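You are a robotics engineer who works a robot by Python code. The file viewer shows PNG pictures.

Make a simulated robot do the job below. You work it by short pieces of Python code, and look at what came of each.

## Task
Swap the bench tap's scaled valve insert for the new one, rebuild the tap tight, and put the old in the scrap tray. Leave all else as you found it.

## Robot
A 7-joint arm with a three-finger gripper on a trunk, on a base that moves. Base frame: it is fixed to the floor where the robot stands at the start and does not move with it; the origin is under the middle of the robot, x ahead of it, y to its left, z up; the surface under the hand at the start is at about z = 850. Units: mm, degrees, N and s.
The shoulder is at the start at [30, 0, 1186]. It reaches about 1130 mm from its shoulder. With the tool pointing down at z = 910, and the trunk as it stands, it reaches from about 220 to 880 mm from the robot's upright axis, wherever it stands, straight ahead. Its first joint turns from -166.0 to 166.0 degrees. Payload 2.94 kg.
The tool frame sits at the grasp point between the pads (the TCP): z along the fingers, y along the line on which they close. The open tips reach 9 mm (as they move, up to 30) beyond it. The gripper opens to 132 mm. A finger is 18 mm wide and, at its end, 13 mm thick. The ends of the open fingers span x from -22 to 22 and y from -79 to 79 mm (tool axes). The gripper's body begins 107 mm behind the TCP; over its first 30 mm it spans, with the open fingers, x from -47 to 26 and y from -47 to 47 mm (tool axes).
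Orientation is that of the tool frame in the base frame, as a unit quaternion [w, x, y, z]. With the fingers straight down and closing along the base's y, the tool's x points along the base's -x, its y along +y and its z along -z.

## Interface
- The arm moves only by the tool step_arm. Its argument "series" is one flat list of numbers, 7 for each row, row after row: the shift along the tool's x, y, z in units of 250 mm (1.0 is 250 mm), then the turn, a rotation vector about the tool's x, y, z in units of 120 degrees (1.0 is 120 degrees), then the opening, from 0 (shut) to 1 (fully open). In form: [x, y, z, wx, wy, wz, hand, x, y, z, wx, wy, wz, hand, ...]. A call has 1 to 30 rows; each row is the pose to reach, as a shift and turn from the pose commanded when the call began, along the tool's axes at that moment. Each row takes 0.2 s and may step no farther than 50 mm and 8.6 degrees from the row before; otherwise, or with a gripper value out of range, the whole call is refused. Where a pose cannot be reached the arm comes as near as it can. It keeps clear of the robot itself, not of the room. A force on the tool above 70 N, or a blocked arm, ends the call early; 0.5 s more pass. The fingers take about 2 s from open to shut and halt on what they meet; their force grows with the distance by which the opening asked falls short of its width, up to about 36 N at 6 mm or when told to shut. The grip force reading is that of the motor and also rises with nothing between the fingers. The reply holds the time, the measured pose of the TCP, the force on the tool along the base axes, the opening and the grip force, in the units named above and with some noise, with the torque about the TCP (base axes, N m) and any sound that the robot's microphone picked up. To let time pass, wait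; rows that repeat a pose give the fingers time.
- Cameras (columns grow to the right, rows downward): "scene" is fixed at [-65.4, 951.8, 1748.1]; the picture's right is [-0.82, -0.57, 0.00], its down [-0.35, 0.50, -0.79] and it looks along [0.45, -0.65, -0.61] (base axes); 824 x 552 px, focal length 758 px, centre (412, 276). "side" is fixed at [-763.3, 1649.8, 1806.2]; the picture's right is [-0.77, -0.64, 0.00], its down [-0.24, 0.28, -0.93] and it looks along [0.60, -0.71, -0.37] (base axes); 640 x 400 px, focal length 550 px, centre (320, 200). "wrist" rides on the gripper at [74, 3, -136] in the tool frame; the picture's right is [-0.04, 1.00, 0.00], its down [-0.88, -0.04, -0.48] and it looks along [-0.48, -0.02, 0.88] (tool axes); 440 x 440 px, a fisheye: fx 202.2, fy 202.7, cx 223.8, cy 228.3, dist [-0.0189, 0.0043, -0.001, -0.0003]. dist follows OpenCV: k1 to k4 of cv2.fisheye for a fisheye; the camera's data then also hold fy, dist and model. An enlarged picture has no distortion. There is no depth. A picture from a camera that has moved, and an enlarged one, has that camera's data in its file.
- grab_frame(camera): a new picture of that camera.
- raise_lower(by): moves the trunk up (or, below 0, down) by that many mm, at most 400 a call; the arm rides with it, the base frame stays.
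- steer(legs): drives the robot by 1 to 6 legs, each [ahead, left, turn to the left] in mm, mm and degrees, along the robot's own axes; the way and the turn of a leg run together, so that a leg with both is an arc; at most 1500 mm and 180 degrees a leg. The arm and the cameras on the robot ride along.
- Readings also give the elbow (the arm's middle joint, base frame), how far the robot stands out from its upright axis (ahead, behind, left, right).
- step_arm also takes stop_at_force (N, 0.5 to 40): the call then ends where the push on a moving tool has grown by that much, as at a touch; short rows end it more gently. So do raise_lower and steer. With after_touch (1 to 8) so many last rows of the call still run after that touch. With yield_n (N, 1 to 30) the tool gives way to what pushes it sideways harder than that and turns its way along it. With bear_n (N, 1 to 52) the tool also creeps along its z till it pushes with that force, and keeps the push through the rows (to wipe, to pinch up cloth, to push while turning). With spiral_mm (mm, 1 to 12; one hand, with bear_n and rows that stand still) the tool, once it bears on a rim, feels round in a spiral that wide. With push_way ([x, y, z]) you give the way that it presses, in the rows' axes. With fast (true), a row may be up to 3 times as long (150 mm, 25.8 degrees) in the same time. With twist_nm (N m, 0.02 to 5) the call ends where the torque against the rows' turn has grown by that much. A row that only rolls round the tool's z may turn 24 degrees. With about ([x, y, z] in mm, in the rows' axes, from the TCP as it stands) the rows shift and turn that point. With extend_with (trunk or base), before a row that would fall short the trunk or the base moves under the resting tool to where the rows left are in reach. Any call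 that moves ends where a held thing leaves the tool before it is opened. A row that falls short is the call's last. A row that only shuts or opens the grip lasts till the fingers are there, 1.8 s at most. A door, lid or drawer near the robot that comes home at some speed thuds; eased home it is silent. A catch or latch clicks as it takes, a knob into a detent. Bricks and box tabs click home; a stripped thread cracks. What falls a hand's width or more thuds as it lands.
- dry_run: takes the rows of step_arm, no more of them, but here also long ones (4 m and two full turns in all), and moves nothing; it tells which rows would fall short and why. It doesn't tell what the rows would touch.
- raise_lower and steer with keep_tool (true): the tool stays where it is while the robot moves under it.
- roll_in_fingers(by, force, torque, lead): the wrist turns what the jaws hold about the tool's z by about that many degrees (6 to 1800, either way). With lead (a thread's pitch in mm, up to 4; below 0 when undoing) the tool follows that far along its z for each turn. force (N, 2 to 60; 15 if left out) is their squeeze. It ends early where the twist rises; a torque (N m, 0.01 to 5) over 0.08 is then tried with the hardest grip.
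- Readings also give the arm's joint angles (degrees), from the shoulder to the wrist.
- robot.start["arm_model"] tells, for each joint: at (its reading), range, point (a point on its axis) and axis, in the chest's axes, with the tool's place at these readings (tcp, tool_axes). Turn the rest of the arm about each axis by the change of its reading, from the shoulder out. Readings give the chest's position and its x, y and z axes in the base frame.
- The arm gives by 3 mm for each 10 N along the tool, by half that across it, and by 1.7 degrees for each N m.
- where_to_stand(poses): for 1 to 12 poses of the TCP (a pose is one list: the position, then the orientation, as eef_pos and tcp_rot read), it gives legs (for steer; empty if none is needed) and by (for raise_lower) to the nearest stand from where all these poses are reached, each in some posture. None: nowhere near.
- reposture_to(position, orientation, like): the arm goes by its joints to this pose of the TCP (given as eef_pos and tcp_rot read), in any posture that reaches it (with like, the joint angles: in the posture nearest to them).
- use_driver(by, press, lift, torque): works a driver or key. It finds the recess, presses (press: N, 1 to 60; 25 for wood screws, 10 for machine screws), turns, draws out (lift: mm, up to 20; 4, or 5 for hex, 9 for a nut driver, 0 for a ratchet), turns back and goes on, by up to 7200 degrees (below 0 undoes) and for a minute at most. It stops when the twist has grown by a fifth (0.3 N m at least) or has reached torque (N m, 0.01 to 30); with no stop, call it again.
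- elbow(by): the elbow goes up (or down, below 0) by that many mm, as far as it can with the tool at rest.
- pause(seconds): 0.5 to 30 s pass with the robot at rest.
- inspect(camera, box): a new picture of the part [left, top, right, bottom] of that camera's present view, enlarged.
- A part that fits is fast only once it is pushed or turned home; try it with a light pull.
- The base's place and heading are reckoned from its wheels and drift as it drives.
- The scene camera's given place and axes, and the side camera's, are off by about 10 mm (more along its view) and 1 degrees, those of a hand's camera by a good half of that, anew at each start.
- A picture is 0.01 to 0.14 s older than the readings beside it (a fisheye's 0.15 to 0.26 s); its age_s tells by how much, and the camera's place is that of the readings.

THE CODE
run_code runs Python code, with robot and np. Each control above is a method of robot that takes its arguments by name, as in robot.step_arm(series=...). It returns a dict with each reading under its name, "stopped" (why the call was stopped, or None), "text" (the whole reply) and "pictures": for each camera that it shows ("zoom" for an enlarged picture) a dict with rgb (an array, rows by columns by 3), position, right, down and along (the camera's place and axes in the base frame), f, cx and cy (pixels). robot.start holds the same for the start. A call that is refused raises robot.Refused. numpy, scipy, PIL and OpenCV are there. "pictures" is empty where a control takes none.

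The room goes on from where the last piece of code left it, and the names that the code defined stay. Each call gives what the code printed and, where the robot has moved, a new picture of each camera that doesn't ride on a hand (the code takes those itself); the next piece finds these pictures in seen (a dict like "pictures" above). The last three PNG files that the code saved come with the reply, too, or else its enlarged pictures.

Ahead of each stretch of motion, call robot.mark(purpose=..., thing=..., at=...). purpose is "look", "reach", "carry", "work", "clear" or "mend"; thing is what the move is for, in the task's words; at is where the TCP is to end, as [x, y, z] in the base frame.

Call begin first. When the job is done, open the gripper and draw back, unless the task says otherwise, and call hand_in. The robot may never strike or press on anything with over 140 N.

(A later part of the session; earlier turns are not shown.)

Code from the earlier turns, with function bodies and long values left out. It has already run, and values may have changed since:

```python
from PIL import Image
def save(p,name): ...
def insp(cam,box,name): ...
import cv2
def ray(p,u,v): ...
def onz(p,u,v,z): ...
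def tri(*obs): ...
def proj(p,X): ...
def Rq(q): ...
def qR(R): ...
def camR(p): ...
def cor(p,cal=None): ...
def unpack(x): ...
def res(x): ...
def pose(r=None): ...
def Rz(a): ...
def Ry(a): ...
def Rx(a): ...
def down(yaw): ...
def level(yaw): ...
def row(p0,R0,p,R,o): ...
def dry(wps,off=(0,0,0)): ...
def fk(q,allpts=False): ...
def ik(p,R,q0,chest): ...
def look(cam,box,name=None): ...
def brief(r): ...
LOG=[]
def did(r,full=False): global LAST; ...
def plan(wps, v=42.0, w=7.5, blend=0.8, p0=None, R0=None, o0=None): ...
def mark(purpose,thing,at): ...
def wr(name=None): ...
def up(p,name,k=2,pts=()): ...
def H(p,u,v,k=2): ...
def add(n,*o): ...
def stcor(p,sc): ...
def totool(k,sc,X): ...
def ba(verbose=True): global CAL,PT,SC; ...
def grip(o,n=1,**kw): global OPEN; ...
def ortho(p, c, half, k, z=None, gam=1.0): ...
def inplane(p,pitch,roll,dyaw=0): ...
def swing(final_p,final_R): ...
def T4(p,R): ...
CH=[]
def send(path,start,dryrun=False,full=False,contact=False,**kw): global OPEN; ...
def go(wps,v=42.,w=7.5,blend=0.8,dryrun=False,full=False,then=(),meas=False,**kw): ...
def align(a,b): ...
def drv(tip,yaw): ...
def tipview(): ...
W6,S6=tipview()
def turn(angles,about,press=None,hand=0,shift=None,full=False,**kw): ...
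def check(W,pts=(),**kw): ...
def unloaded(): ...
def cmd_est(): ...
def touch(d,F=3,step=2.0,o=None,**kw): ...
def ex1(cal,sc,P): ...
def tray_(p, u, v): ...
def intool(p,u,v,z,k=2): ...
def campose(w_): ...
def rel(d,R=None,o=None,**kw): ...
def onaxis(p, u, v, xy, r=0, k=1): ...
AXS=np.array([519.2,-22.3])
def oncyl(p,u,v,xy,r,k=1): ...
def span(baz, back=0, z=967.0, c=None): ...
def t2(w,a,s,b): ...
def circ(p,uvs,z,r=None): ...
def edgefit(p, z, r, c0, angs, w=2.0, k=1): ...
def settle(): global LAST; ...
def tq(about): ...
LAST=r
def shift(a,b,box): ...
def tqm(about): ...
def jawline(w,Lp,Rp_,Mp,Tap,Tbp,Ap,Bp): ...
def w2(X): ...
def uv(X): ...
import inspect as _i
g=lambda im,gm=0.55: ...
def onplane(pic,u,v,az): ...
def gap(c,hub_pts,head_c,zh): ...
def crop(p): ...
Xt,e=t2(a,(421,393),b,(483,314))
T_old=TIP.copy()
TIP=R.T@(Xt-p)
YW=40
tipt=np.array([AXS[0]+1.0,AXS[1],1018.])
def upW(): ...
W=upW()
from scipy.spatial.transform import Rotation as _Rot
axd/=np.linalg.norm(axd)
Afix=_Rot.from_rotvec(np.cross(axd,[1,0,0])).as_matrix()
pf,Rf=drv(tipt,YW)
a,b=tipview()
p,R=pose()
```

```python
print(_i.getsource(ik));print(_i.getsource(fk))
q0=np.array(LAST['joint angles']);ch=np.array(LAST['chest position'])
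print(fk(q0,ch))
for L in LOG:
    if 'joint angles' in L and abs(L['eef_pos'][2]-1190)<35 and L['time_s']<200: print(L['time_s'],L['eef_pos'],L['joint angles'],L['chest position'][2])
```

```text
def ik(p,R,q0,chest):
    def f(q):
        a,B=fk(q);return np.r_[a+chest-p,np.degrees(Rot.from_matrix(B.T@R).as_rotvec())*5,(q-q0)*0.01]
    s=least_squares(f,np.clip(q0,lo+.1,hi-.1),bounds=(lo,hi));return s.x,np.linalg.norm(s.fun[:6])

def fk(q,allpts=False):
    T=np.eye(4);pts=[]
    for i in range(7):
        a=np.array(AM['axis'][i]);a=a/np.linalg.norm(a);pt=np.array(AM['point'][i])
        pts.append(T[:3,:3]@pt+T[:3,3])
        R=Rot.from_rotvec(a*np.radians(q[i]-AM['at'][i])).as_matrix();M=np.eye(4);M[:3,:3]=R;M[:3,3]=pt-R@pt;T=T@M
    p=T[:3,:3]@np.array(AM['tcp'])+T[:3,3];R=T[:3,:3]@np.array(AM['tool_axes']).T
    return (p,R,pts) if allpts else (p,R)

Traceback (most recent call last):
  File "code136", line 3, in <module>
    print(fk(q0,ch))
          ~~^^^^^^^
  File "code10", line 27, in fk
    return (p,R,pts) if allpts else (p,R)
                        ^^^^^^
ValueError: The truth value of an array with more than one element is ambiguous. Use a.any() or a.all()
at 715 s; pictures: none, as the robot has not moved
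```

```python
q0=np.array(LAST['joint angles']);ch=np.array(LAST['chest position'])
print(fk(q0)[0]+ch)
for L in LOG:
    if 'joint angles' in L and abs(L['eef_pos'][2]-1190)<35 and L['time_s']<200: print(L['time_s'],L['eef_pos'],L['joint angles'],L['chest position'][2])
for tz in (1035,1050):
  for yw in (40,):
    pt,Rt=drv((tipt[0],tipt[1],tz),yw)
    for guess in ([0,-50,75,112,-50,-50,30],[0,-65,85,105,-60,-42,50]):
        q1,e=ik(pt,Rt,np.array(guess,float),ch);print('target',tz,q1.round(0),e)
        for t in np.linspace(0,1,11):
            a_,B=fk(q0+(q1-q0)*t);a_=a_+ch
            print('  ',a_.round(0),(a_+B@TIP).round(0),(a_+B@np.array([74,3,-136.])).round(0))
```

```text
[ 567.79 -141.16 1174.23]
2.0 [516.8, -178.5, 1191.1] [-2.6, -3.5, 17.0, 104.1, 0.0, 62.3, 2.6] 1183.6
15.3 [507.1, -25.4, 1204.3] [-45.0, -18.2, 49.1, 127.7, 51.3, -76.0, -15.9] 1190.6
16.3 [502.3, -19.1, 1186.7] [-46.7, -16.4, 50.5, 126.8, 52.7, -77.6, -15.8] 1190.6
18.3 [501.7, -19.9, 1180.5] [-46.6, -15.9, 51.3, 126.5, 52.3, -78.3, -14.7] 1190.6
20.9 [502.2, -23.1, 1180.2] [-36.6, -19.8, 52.7, 130.9, 30.0, -75.8, -8.8] 1191.8
22.7 [506.1, -28.9, 1181.2] [-11.1, -21.4, 53.2, 132.2, -17.6, -74.5, 4.4] 1192.8
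target 1035 [  1. -53.  75. 115. -50. -58.  32.] 0.0002901180870391866
   [ 568. -141. 1174.] [ 508. -147. 1006.] [ 414. -157. 1169.]
   [ 573. -164. 1177.] [ 521. -176. 1007.] [ 419. -172. 1164.]
   [ 578. -179. 1184.] [ 537. -197. 1012.] [ 425. -183. 1162.]
   [ 582. -186. 1195.] [ 554. -208. 1020.] [ 431. -190. 1162.]
   [ 585. -183. 1206.] [ 570. -209. 1030.] [ 437. -192. 1162.]
   [ 585. -171. 1216.] [ 584. -198. 1040.] [ 441. -190. 1162.]
   [ 581. -152. 1224.] [ 592. -177. 1048.] [ 442. -182. 1161.]
   [ 572. -127. 1228.] [ 592. -145. 1051.] [ 440. -170. 1159.]
   [ 557.  -97. 1227.] [ 581. -107. 1050.] [ 432. -154. 1155.]
   [ 535.  -66. 1221.] [ 558.  -65. 1045.] [ 419. -137. 1148.]
   [ 506.  -34. 1212.] [ 520.  -22. 1035.] [ 399. -120. 1140.]
target 1035 [  1. -71.  91. 108. -56. -52.  41.] 0.0006896258968211367
   [ 568. -141. 1174.] [ 508. -147. 1006.] [ 414. -157. 1169.]
   [ 574. -162. 1179.] [ 523. -172. 1009.] [ 419. -170. 1166.]
   [ 579. -176. 1189.] [ 540. -190. 1016.] [ 426. -180. 1165.]
   [ 583. -182. 1202.] [ 558. -199. 1026.] [ 432. -186. 1165.]
   [ 584. -178. 1215.] [ 575. -198. 1038.] [ 438. -188. 1166.]
   [ 584. -167. 1226.] [ 588. -186. 1049.] [ 442. -184. 1167.]
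   [ 579. -148. 1235.] [ 595. -164. 1058.] [ 442. -176. 1167.]
   [ 569. -123. 1238.] [ 594. -134. 1061.] [ 440. -165. 1164.]
   [ 555.  -94. 1235.] [ 582.  -97. 1059.] [ 432. -150. 1159.]
   [ 534.  -64. 1227.] [ 558.  -59. 1050.] [ 418. -135. 1151.]
   [ 506.  -34. 1212.] [ 520.  -22. 1035.] [ 399. -120. 1140.]
target 1050 [  1. -54.  73. 115. -51. -57.  34.] 0.0003107280898268877
   [ 568. -141. 1174.] [ 508. -147. 1006.] [ 414. -157. 1169.]
   [ 573. -164. 1179.] [ 521. -175. 1009.] [ 419. -171. 1166.]
   [ 578. -179. 1189.] [ 537. -195. 1016.] [ 425. -183. 1166.]
   [ 582. -185. 1201.] [ 554. -206. 1026.] [ 431. -189. 1167.]
   [ 584. -182. 1214.] [ 570. -207. 1038.] [ 436. -192. 1169.]
   [ 584. -170. 1226.] [ 584. -196. 1050.] [ 440. -188. 1171.]
   [ 580. -151. 1235.] [ 592. -174. 1059.] [ 442. -181. 1172.]
   [ 571. -126. 1240.] [ 592. -143. 1064.] [ 439. -169. 1171.]
   [ 556.  -97. 1241.] [ 581. -105. 1064.] [ 432. -153. 1168.]
   [ 535.  -65. 1236.] [ 558.  -63. 1059.] [ 419. -137. 1163.]
   [ 506.  -34. 1227.] [ 520.  -22. 1050.] [ 399. -120. 1155.]
target 1050 [  1. -71.  89. 108. -57. -51.  43.] 0.0005608029324193137
   [ 568. -141. 1174.] [ 508. -147. 1006.] [ 414. -157. 1169.]
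   [ 574. -162. 1181.] [ 523. -172. 1011.] [ 419. -170. 1167.]
   [ 579. -176. 1193.] [ 541. -189. 1020.] [ 426. -180. 1168.]
   [ 582. -181. 1208.] [ 559. -197. 1032.] [ 432. -186. 1170.]
   [ 584. -177. 1223.] [ 575. -196. 1045.] [ 438. -187. 1173.]
   [ 583. -166. 1236.] [ 588. -184. 1059.] [ 442. -183. 1176.]
   [ 578. -147. 1246.] [ 595. -162. 1069.] [ 442. -175. 1177.]
   [ 569. -122. 1250.] [ 594. -131. 1074.] [ 439. -164. 1176.]
   [ 554.  -94. 1249.] [ 582.  -96. 1073.] [ 432. -149. 1172.]
   [ 533.  -64. 1241.] [ 557.  -58. 1065.] [ 418. -134. 1165.]
   [ 506.  -34. 1227.] [ 520.  -22. 1050.] [ 399. -120. 1155.]
at 715 s; pictures: none, as the robot has not moved
```

```python
pt,Rt=drv((tipt[0],tipt[1],1033),YW)
q1,e=ik(pt,Rt,np.array([0,-45,70,118,-48,-60,28.]),ch);print(q1.round(0))
mark('carry','screwdriver',drv(tipt,YW)[0])
qq=_Rot.from_matrix(Rt).as_quat();quat=[float(qq[3]),float(qq[0]),float(qq[1]),float(qq[2])]
r=did(robot.reposture_to(position=[float(x) for x in pt],orientation=quat,like=[float(x) for x in q1]),True);CH.clear()
p,R=pose();print(p+R@TIP)
if np.linalg.norm(p-pt)<6:
    r=go([(drv(tipt,YW)[0],Rt,0,8)],meas=True)
    r=settle()
a,b=tipview()
p,R=pose();print(p+R@TIP)
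```

```text
[  1. -46.  69. 118. -49. -61.  28.]
time_s: 719.2
eef_pos: [507.5, -33.6, 1210.7]
tcp_rot: [0.66, -0.242, 0.67, 0.239]
force: [-0.4, -0.6, -0.2]
torque: [0.04, 0.01, 0.0]
opening: 33.1
finger_force: 36.1
joint angles: [1.5, -65.7, 92.6, 109.0, -51.0, -57.7, 32.7]
elbow: [-19.5, -201.2, 1483.0]
trunk travel left (down, up): [-229.0, 311.0]
robot x, y, heading: [17.8, -200.2, 0.4]
stands out: [531.0, 277.0, 270.0, 270.0]
chest position: [18.7, -200.6, 1211.2]
chest axes: [[1.0, 0.005, -0.0013], [-0.005, 1.0, -0.0012], [0.0013, 0.0012, 1.0]]
[ 521.49  -21.48 1033.29]
5 rows
t 720.4 pos [506.1, -34.4, 1195.5] q [0.658, -0.246, 0.67, 0.242] F [-0.4, -0.4, -0.6] T [-0.03, 0.02, 0.03] open 33.1 grip 35.9 stop None
   joints [2.1, -64.8, 94.5, 108.2, -51.1, -59.4, 31.5]
   err [-0.21  0.07  0.09] [-0.13  0.11  0.35]
t 720.9 pos [506.4, -34.5, 1195.2] q [0.658, -0.245, 0.669, 0.242] F [-0.6, -0.7, -0.4] T [-0.02, 0.01, -0.02] open 33.1 grip 36.0 stop None
   joints [2.1, -64.7, 94.5, 108.1, -51.2, -59.4, 31.5]
[ 520.04  -22.33 1017.77]
at 721 s; pictures: scene, side, a.png, b.png
```

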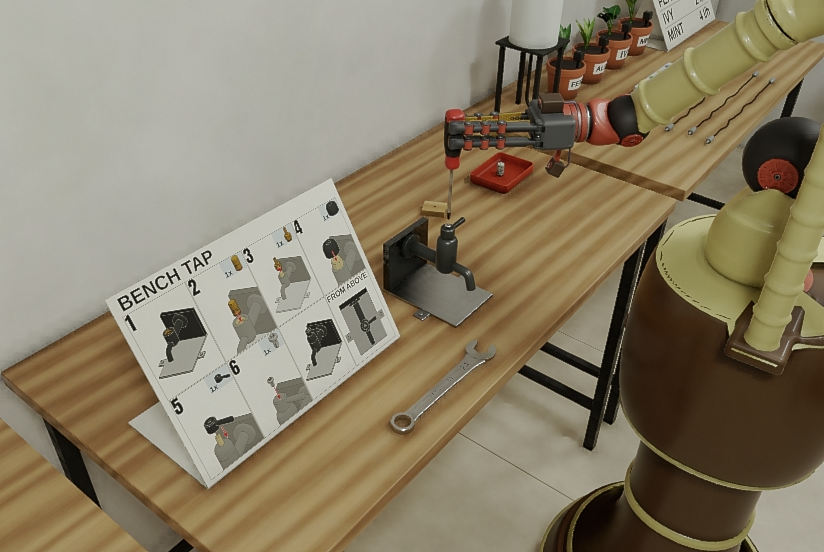

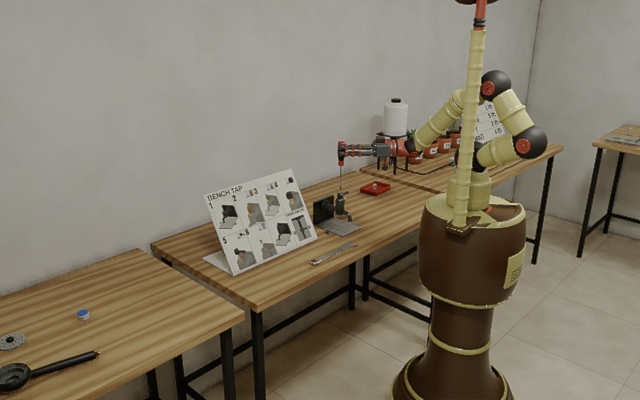

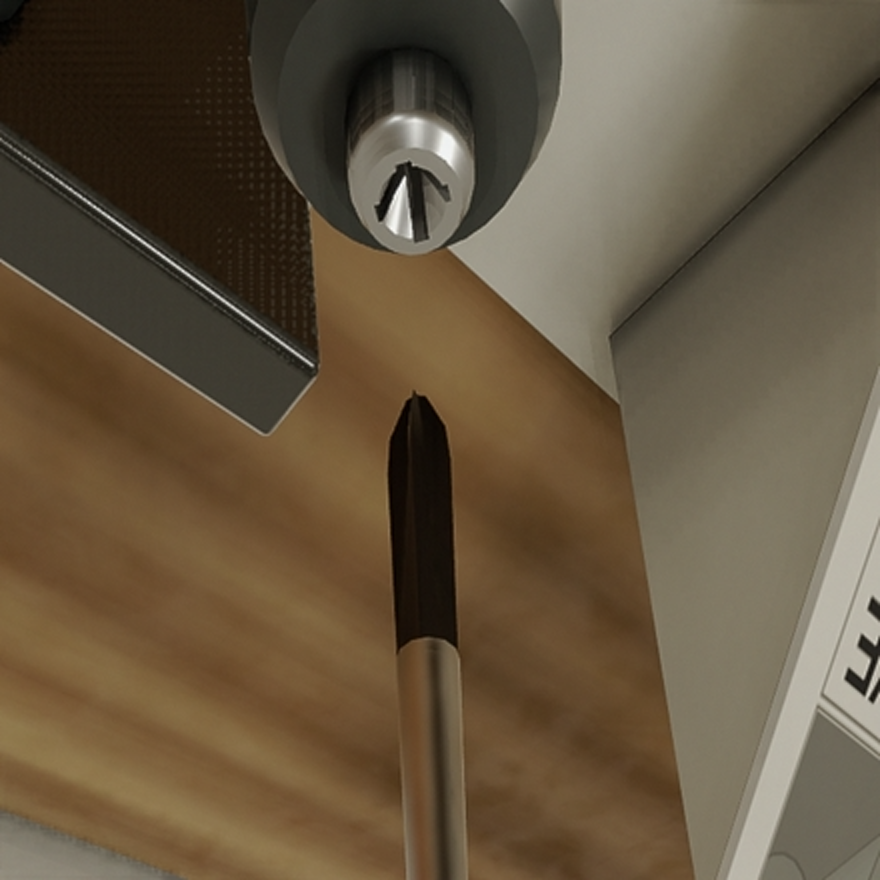

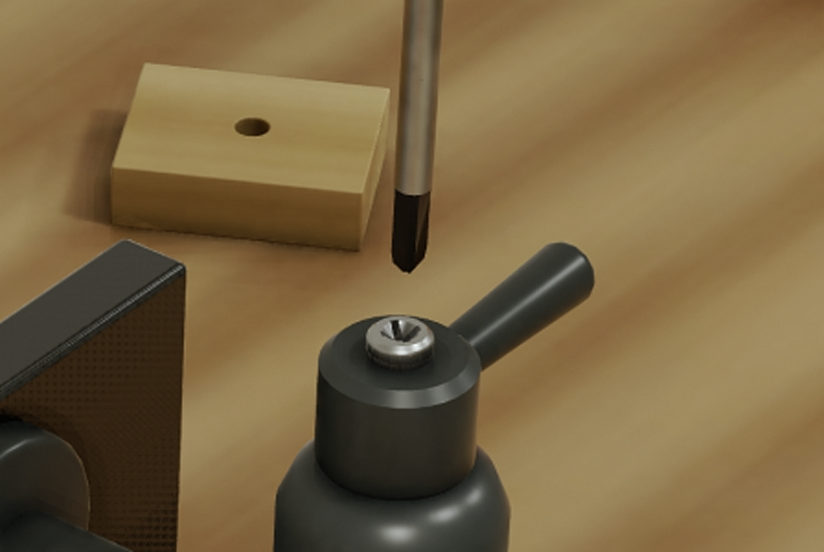

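```python
p,R=pose()
Xt,e=t2(a,(417,393),b,(408,271));Xs,e2=t2(a,(413,202),b,(400,331));print(Xt,e,Xs,e2,Xs-Xt,R.T@(Xt-p))
Pw=[onz(cor(a),u/2,v/2,Xs[2]) for u,v in [(381,215),(447,194),(408,163),(422,238)]]
for i,j in ((0,1),(2,3)):
    d=Pw[j]-Pw[i];print('wing',np.degrees(np.arctan2(d[1],d[0]))%90)
tp=p+R@TIP
W=[(drv((tp[0],tp[1],1004.6),40)[0],drv(tp,40)[1],0)]+[(*drv((tp[0],tp[1],1004.6),y),0) for y in range(30,-46,-10)]
go(W,meas=True,dryrun=True,blend=0.1)
A=cv2.resize(g(a['rgb'],0.45)[40:330,150:290],None,fx=3,fy=3,interpolation=cv2.INTER_CUBIC);Image.fromarray(A).save('a.png')
c=look('scene',[441,208,457,228]);Image.fromarray(g(c['rgb'],0.5)).save('c.png')
```

```text
[ 518.92  -23.34 1020.18] [0.8, 0.8] [ 519.3   -22.54 1009.2 ] [0.7, 0.7] [  0.37   0.8  -10.99] [174.73   0.17  19.58]
wing 52.95161760640323
wing 47.79581611784601
11 rows
every row is in reach
at 721 s; pictures: scene, side, a.png, c.png
```

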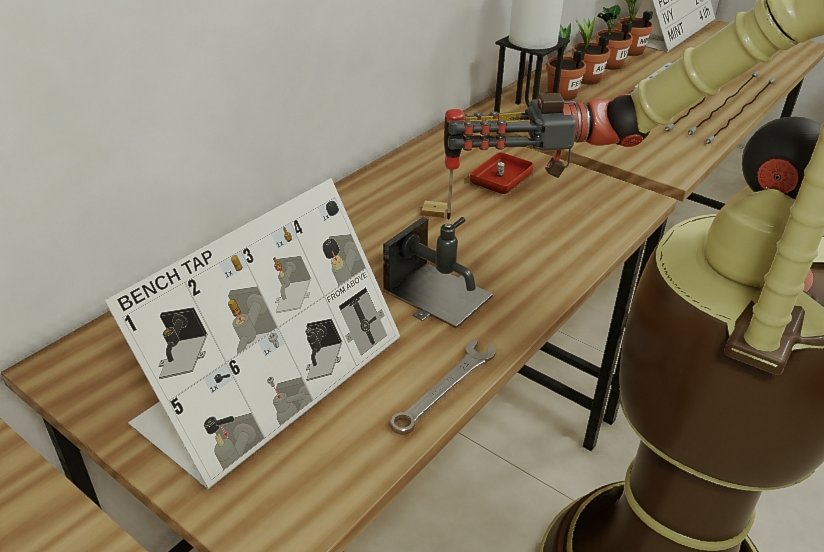

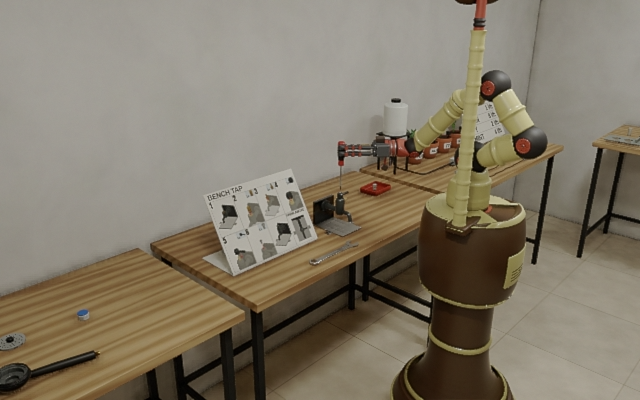

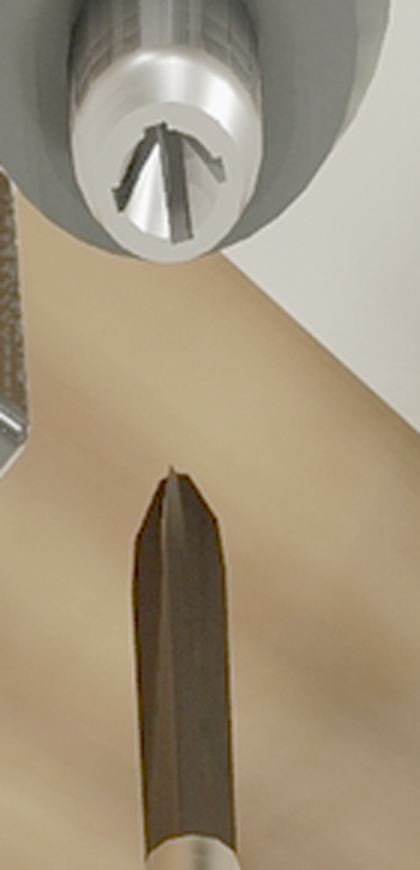

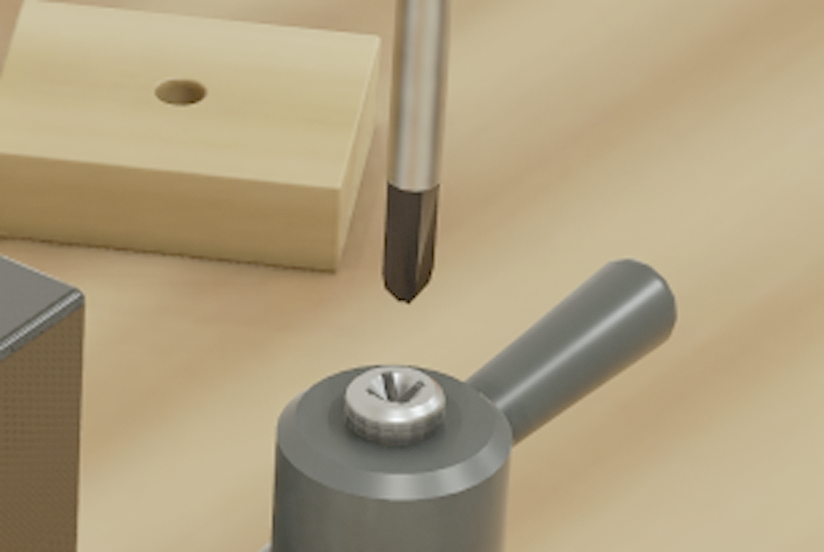

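```python
TIP=np.array([176,0.2,20.2])
p,R=pose()
q=p+np.array([0.4,0.8,0])
mark('work','screw',q-[0,0,15.6])
W=[(q-[0,0,6],R,0,3),(q-[0,0,19],R,0,1.6)]
r=go(W,meas=True,stop_at_force=5,blend=0.2,full=True);CH.clear()
print('down by',p[2]-pose()[0][2])
a,b=tipview()
```

```text
11 rows
time_s: 723.5
eef_pos: [505.5, -34.3, 1181.3]
tcp_rot: [0.658, -0.246, 0.669, 0.243]
force: [-0.1, -0.2, 0.0]
torque: [-0.06, -0.02, 0.01]
opening: 33.1
finger_force: 35.9
joint angles: [1.9, -63.0, 95.9, 107.4, -49.9, -61.0, 29.4]
elbow: [3.2, -202.9, 1475.9]
joints allow a turn about the tool's z of: [160.0, -200.0]
trunk travel left (down, up): [-275.0, 265.0]
robot x, y, heading: [17.8, -200.2, 0.4]
stands out: [531.0, 277.0, 270.0, 270.0]
chest position: [18.8, -200.6, 1211.2]
chest axes: [[1.0, 0.005, -0.0013], [-0.005, 1.0, -0.0011], [0.0013, 0.0011, 1.0]]
stopped in row 10: the force on the tool changed by as much as was asked; the commanded pose now lies on the row's line, as far along as the tool got
down by 13.900000000000091
at 723 s; pictures: scene, side, a.png, b.png
```

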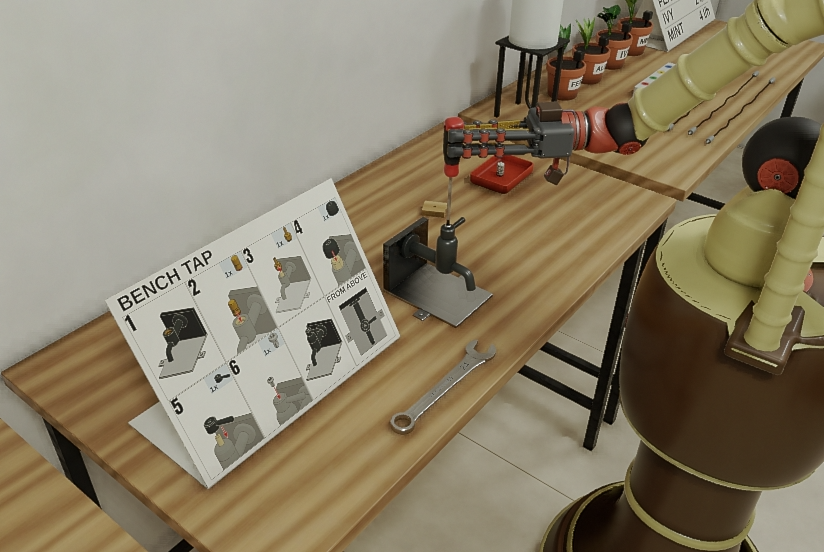

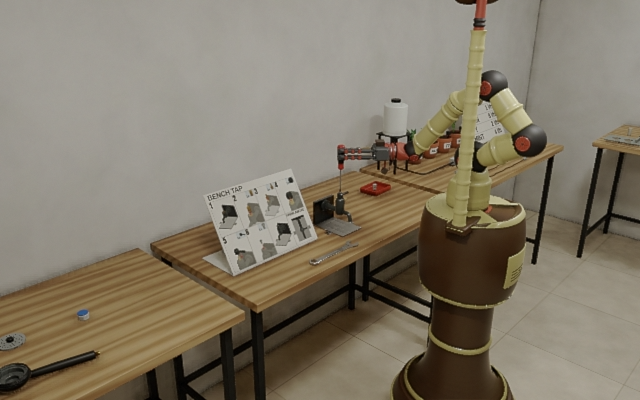

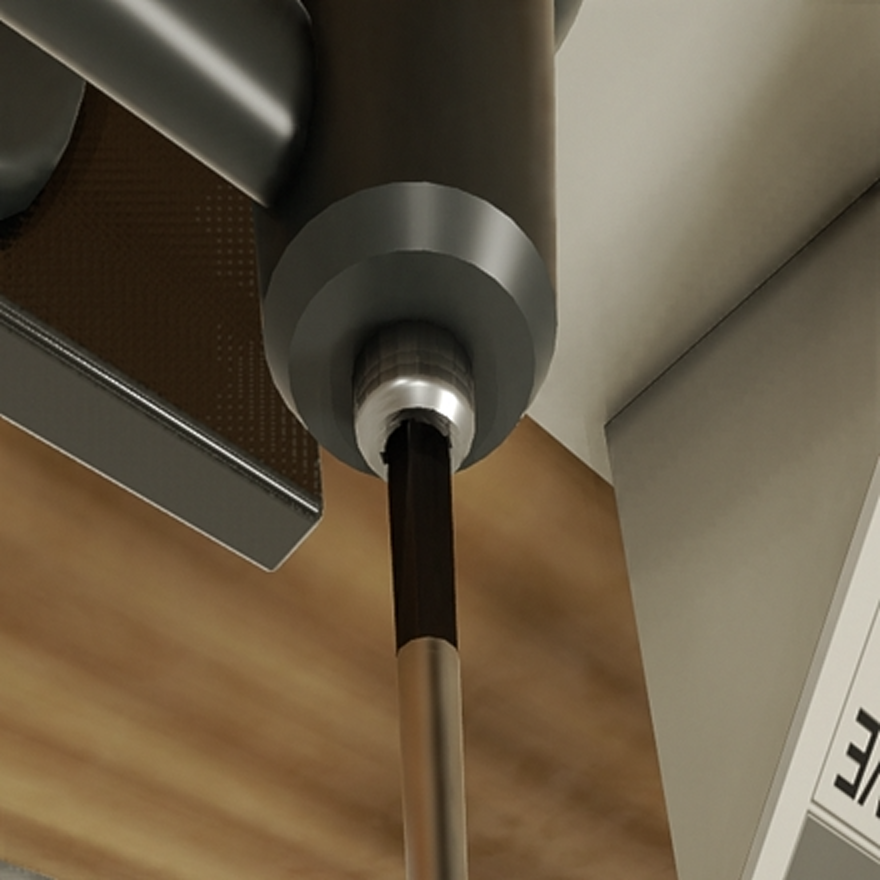

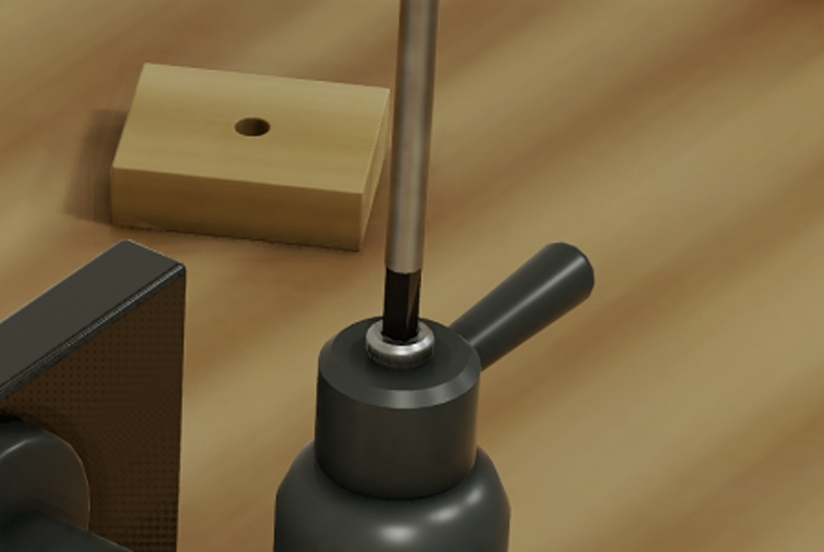

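```python
p,R=pose()
mark('work','screw',drv(p+R@TIP,-40)[0])
r=turn([0,0]+[-4*i for i in range(1,21)],TIP,18,twist_nm=0.35,full=True)
a,b=tipview()
```

```text
time_s: 728.4
eef_pos: [506.1, -9.4, 1181.6]
tcp_rot: [0.664, 0.242, 0.667, -0.238]
force: [0.0, 0.9, 16.6]
torque: [-0.11, -0.22, 0.0]
opening: 33.1
finger_force: 35.3
joint angles: [-54.9, -25.6, 93.6, 69.1, 93.7, -93.0, -42.5]
elbow: [117.1, -98.7, 1456.6]
joints allow a turn about the tool's z of: [210.0, -140.0]
trunk travel left (down, up): [-275.0, 265.0]
robot x, y, heading: [17.8, -200.2, 0.4]
stands out: [530.0, 277.0, 428.0, 270.0]
chest position: [19.0, -199.5, 1209.7]
chest axes: [[1.0, 0.005, -0.0009], [-0.005, 1.0, -0.0026], [0.0008, 0.0026, 1.0]]
   point [ 521.41  -20.95 1005.49] torque about it [-0.08  0.03 -0.01] yaw z/x -39.7 107.0
at 728 s; pictures: scene, side, a.png, b.png
```

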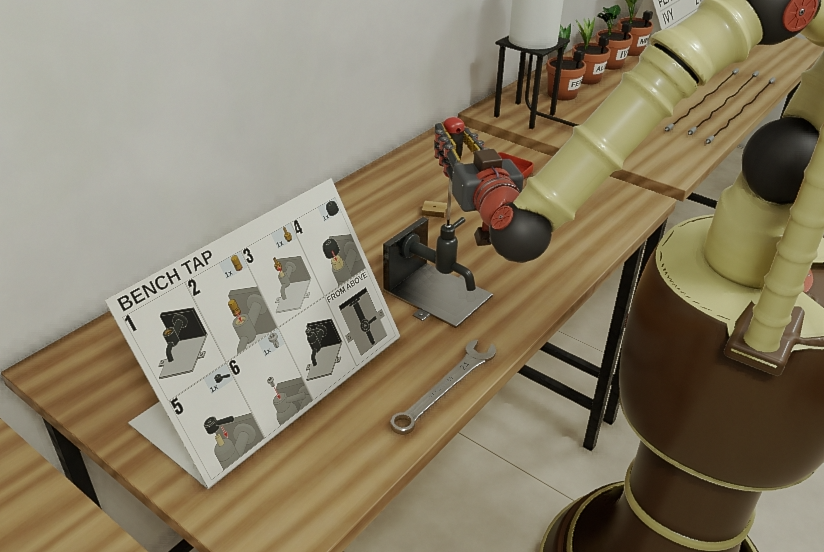

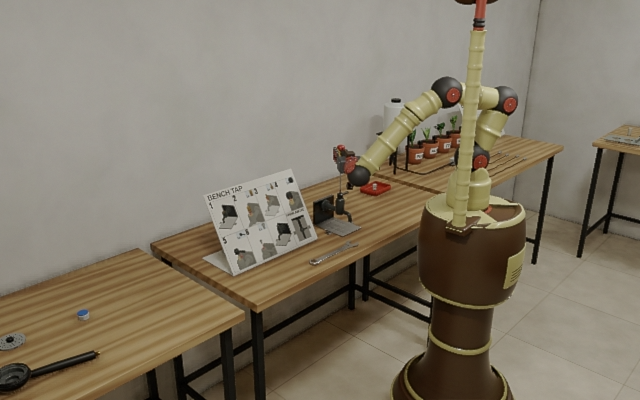

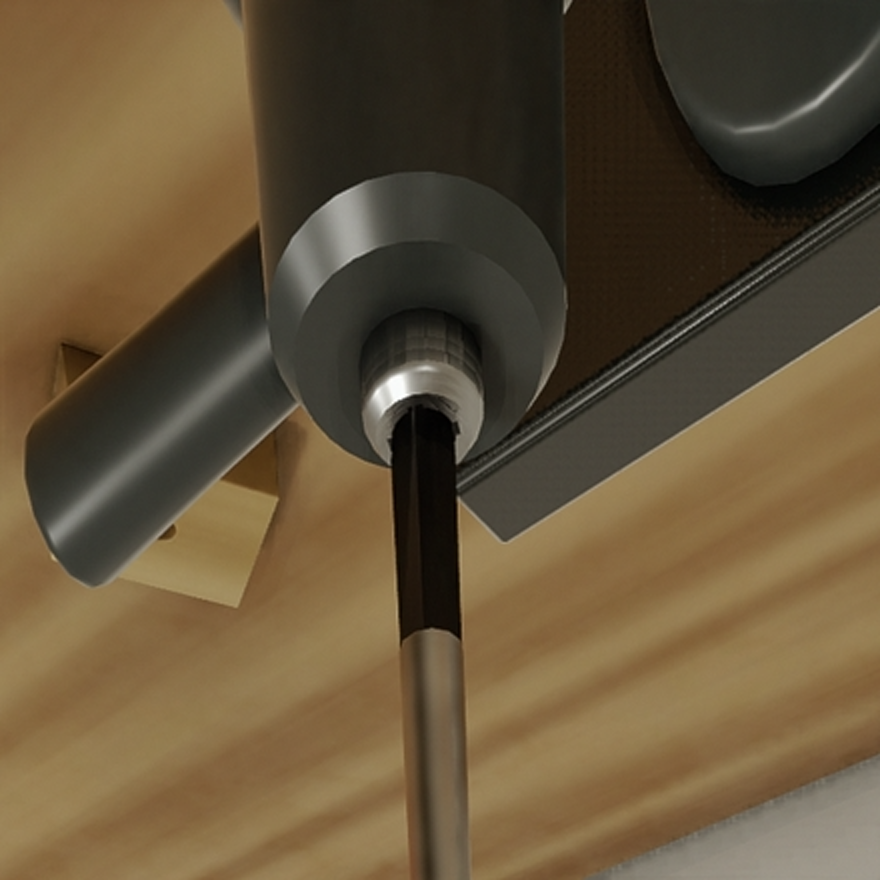

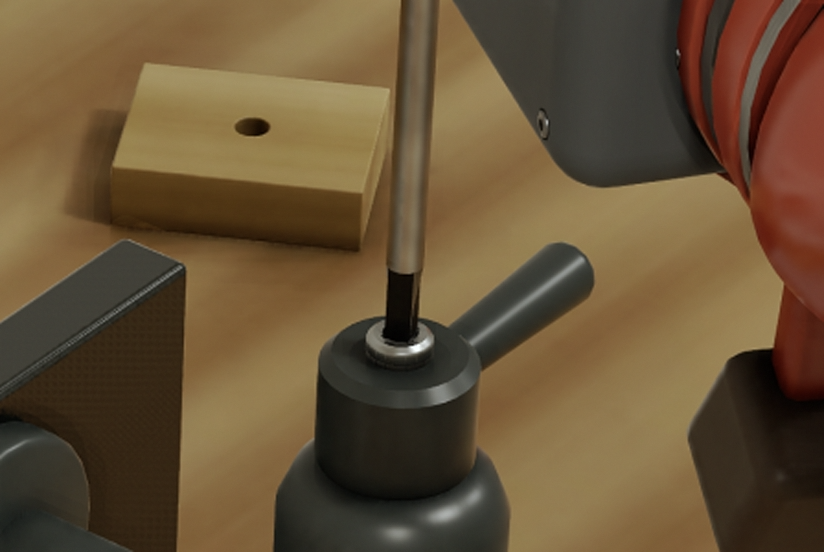

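```python
p,R=pose()
mark('work','screw',drv(p+R@TIP+[0,0,5],50)[0])
ang=[0,0]+[8.2*i for i in range(1,11)]+[90]
sh=[(0,0,5),(0,0,9)]+[(0,0,9.5)]*10+[(0,0,8.5)]
r=turn(ang,TIP,shift=sh,full=True)
r=settle()
a,b=tipview()
```

```text
time_s: 731.5
eef_pos: [507.6, -38.1, 1183.1]
tcp_rot: [0.634, -0.296, 0.647, 0.302]
force: [0.9, 1.2, 3.7]
torque: [0.15, -0.22, -0.05]
opening: 33.1
finger_force: 35.9
joint angles: [8.9, -53.1, 94.5, 100.2, -64.9, -70.7, 35.0]
elbow: [49.1, -205.0, 1485.1]
joints allow a turn about the tool's z of: [160.0, -200.0]
trunk travel left (down, up): [-275.0, 265.0]
robot x, y, heading: [17.8, -200.2, 0.4]
stands out: [532.0, 277.0, 270.0, 270.0]
chest position: [21.2, -201.3, 1209.3]
chest axes: [[1.0, 0.005, -0.002], [-0.005, 1.0, -0.0006], [0.002, 0.0007, 1.0]]
   point [ 516.85  -22.5  1006.88] torque about it [-0.12 -0.03 -0.05] yaw z/x 50.1 -179.8
t 732.1 pos [507.2, -37.7, 1183.1] q [0.635, -0.298, 0.646, 0.302] F [0.3, -0.2, 4.3] T [0.1, -0.07, -0.04] open 33.1 grip 36.4 stop None
   joints [8.9, -53.1, 94.6, 100.1, -64.9, -70.6, 34.9]
at 732 s; pictures: scene, side, a.png, b.png
```

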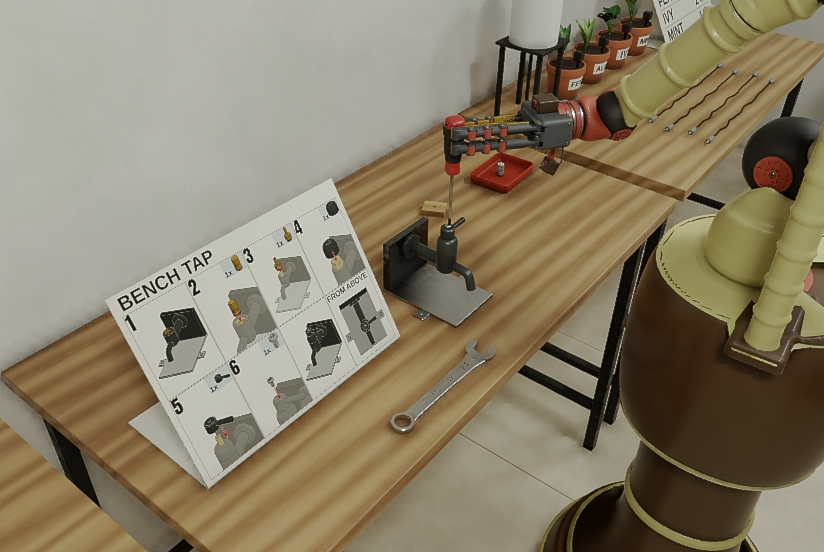

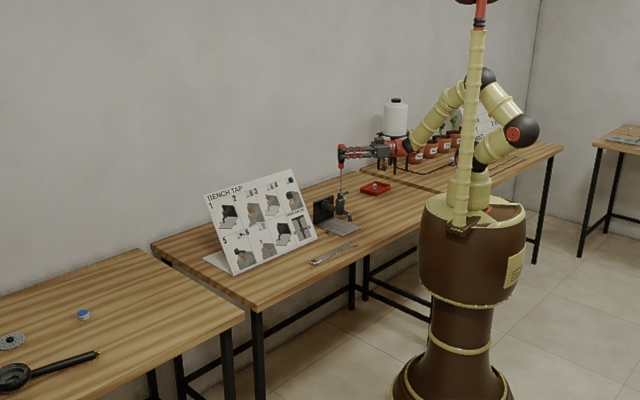

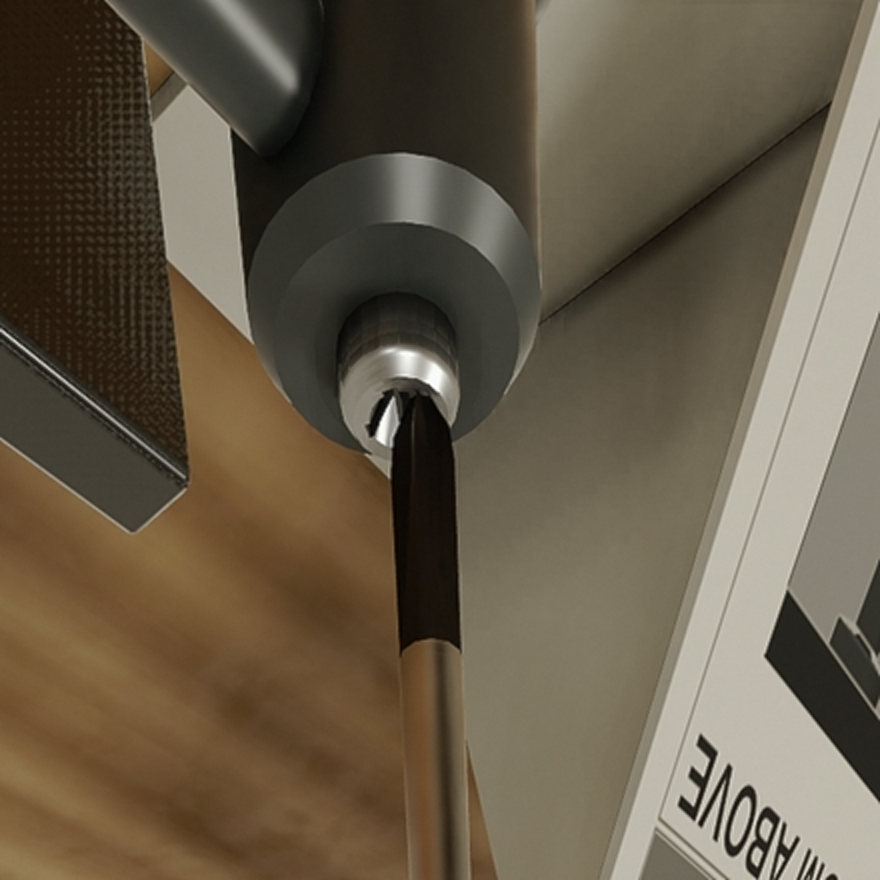

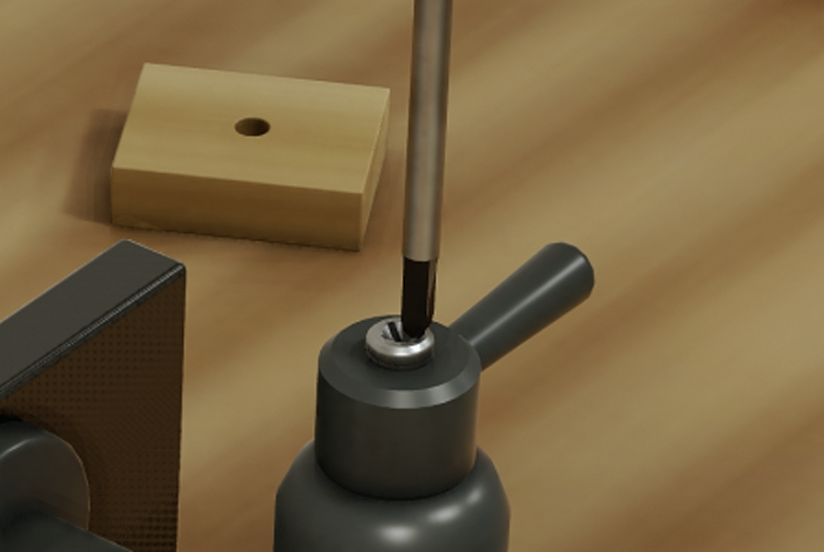

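```python
p,R=pose()
Xb,e=t2(a,(431,650),b,(421,258));Xs,e2=t2(a,(400,421),b,(400,331));print(Xb,e,Xs,e2,R.T@(Xb-p))
axw=R@axd;print('lean',axw,'tip',Xb+axw*14.6, 'need',Xs-(Xb+axw*14.6))
print(onaxis(b,421,258,AXS),onaxis(b,400,331,AXS))
c=look('wrist',[212,28,224,44]);Image.fromarray(g(cv2.resize(c['rgb'],None,fx=2,fy=2,interpolation=cv2.INTER_CUBIC),0.5)).save('c.png')
Image.fromarray(np.concatenate([crop(S6),crop(b)],1)).save('cmp.png')
print(LOG[-3]['eef_pos'],LOG[-2]['eef_pos'],LOG[-2]['force'],LOG[-2].get('mean force'))
```

```text
[ 516.93  -22.77 1024.74] [0.2, 0.2] [ 519.72  -22.5  1009.8 ] [0.0, 0.0] [158.16   0.23  19.54]
lean [-0.01  0.01 -1.  ] tip [ 516.84  -22.64 1010.14] need [ 2.88  0.13 -0.33]
(array([ 517.2 ,  -23.48, 1024.02]), -2.3225810678356464) (array([ 519.49,  -22.13, 1010.08]), 0.34079163269930335)
[505.5, -34.3, 1181.3] [506.1, -9.4, 1181.6] [0.0, 0.9, 16.6] None
at 732 s; pictures: c.png, cmp.png
```

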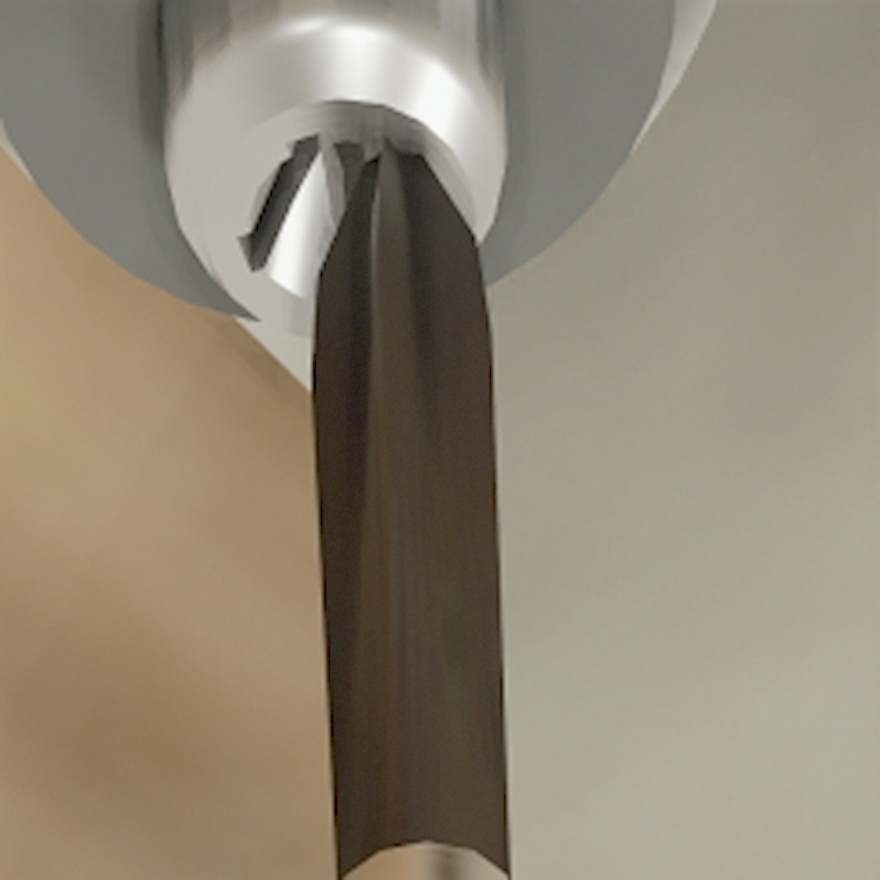

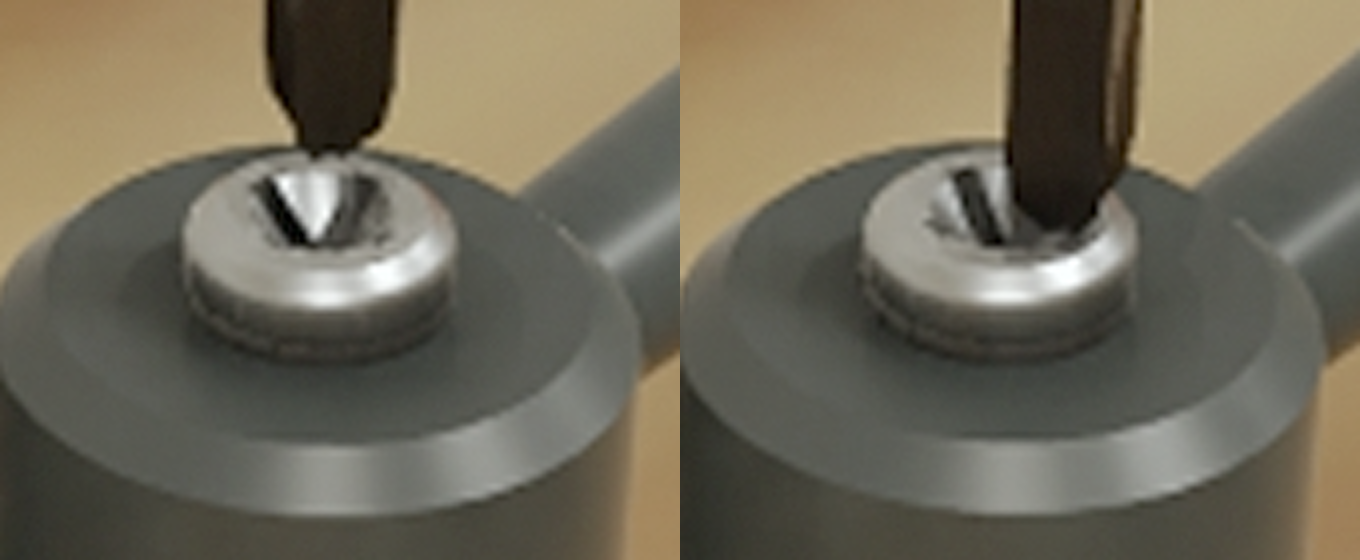

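```python
P0=onz(cor(c),337/2,217/2,1009.8);P1=onz(cor(c),248/2,252/2,1009.8);d=P1-P0;wing=np.degrees(np.arctan2(d[1],d[0]))%90;print('wing',wing)
p,R=pose()
q=p+np.array([2.7,0.1,0])
mark('work','screw',q-[0,0,3])
W=[(p+[0,0,4.0],R,0,4),(q+[0,0,4.0],R,0,3)]
r=go(W,meas=True,blend=0.1)
a,b=tipview()
Xb,e=t2(a,(431,648),b,(404,245));print(pose()[0],r['force'])
```

```text
wing 68.40225869506352
2 rows
t 732.7 pos [511.1, -38.2, 1185.0] q [0.634, -0.297, 0.647, 0.301] F [0.3, 0.5, -0.6] T [0.02, 0.04, 0.01] open 33.1 grip 35.5 stop None
   joints [8.8, -52.6, 94.2, 99.6, -65.0, -70.3, 35.3]
   err [ 1.2 -0.6 -2.1] [-0.07  0.15 -0.15]
[ 511.1  -38.2 1185. ] [0.3, 0.5, -0.6]
at 733 s; pictures: scene, side, a.png, b.png
```

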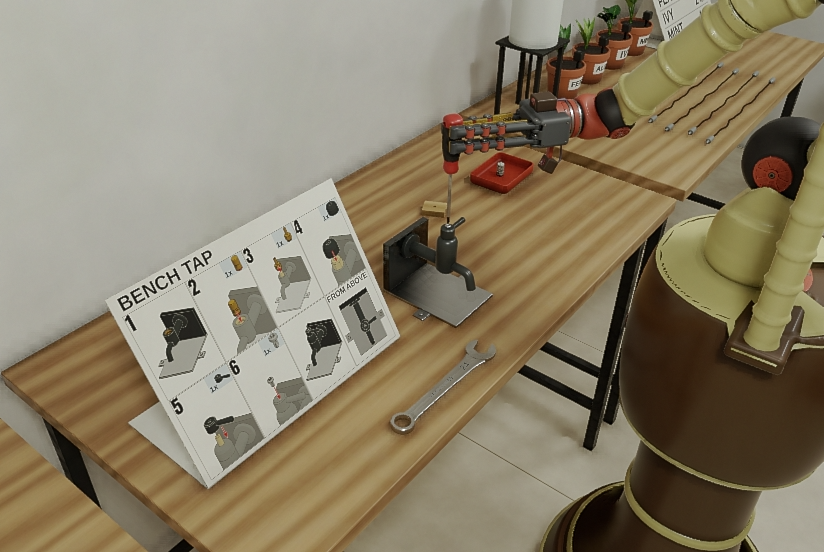

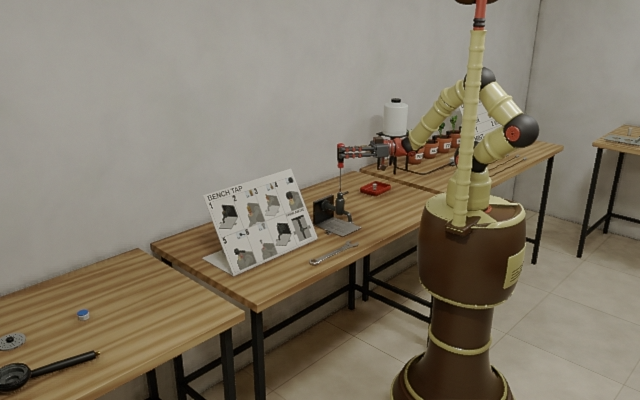

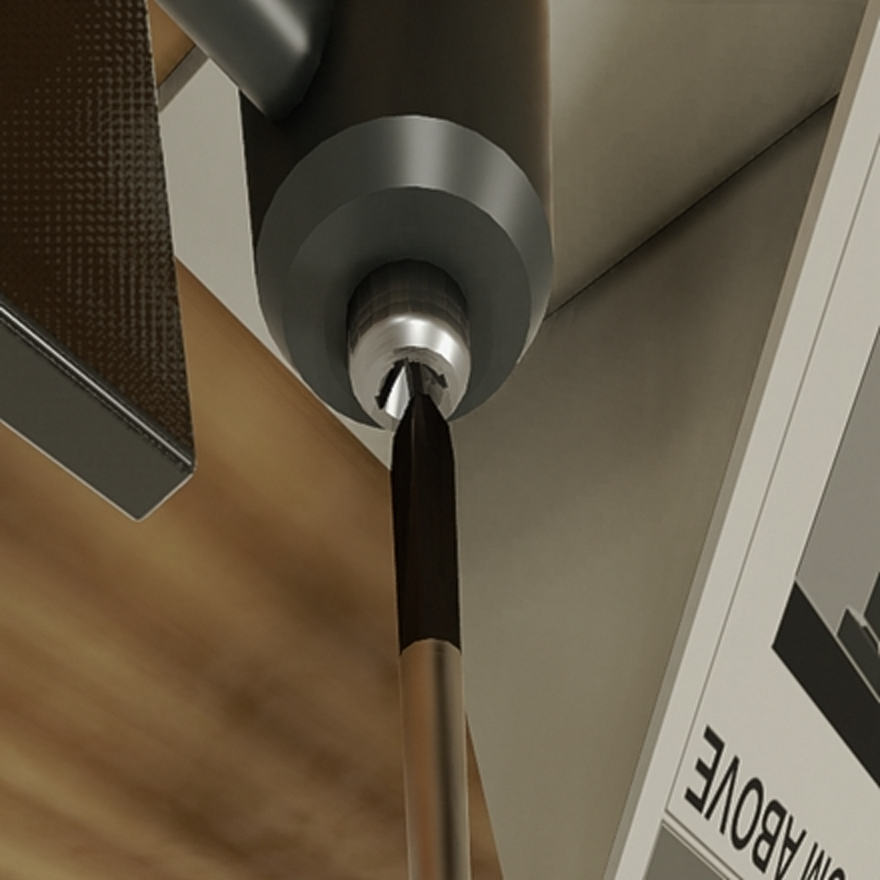

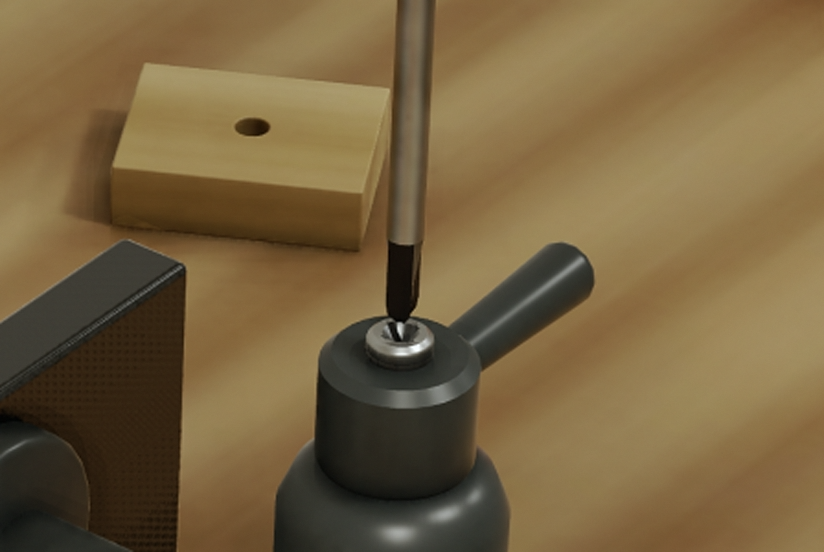

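```python
Pw=[onz(cor(a),u/2,v/2,1009.6) for u,v in [(379,404),(445,381)]];d=Pw[1]-Pw[0];wing=np.degrees(np.arctan2(d[1],d[0]))%90;print('wing',wing)
Xt,e=t2(a,(420,394),b,(401,321));Xs,e2=t2(a,(411,391),b,(400,331));print(Xs-Xt,e,e2)
p,R=pose();yaw=np.degrees(np.arctan2(R[1,2],R[0,2]));dy=np.clip((wing-52.95+40)-yaw,-8,8);print(yaw,dy)
dxy=(Xs-Xt)*[0.7,0.7,0]
tp=p+R@TIP;R2=Rz(dy)@R
W=[(tp+dxy-[0,0,0.5]-R2@TIP,R2,0,3),(tp+dxy-[0,0,9]-R2@TIP,R2,0,1.5)]
mark('work','screw',tp+dxy-[0,0,5]-R2@TIP)
r=go(W,meas=True,stop_at_force=5,blend=0.1,full=True);CH.clear()
a,b=tipview()
```

```text
wing 65.54673895595425
[ 0.53  0.14 -1.21] [0.0, 0.0] [0.8, 0.8]
50.05375461890039 2.542984337053859
6 rows
time_s: 734.5
eef_pos: [512.9, -38.6, 1181.1]
tcp_rot: [0.626, -0.31, 0.641, 0.318]
force: [-0.6, -0.1, -1.0]
torque: [0.09, 0.07, -0.02]
opening: 33.1
finger_force: 35.6
joint angles: [10.0, -49.9, 94.7, 96.8, -68.1, -72.8, 36.3]
elbow: [59.5, -204.3, 1485.5]
joints allow a turn about the tool's z of: [150.0, -200.0]
trunk travel left (down, up): [-275.0, 265.0]
robot x, y, heading: [17.8, -200.2, 0.4]
stands out: [537.0, 277.0, 270.0, 270.0]
chest position: [19.5, -200.3, 1210.0]
chest axes: [[1.0, 0.005, -0.002], [-0.005, 1.0, -0.0012], [0.002, 0.0012, 1.0]]
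stopped in row 6: the force on the tool changed by as much as was asked; the commanded pose now lies on the row's line, as far along as the tool got
at 734 s; pictures: scene, side, a.png, b.png
```

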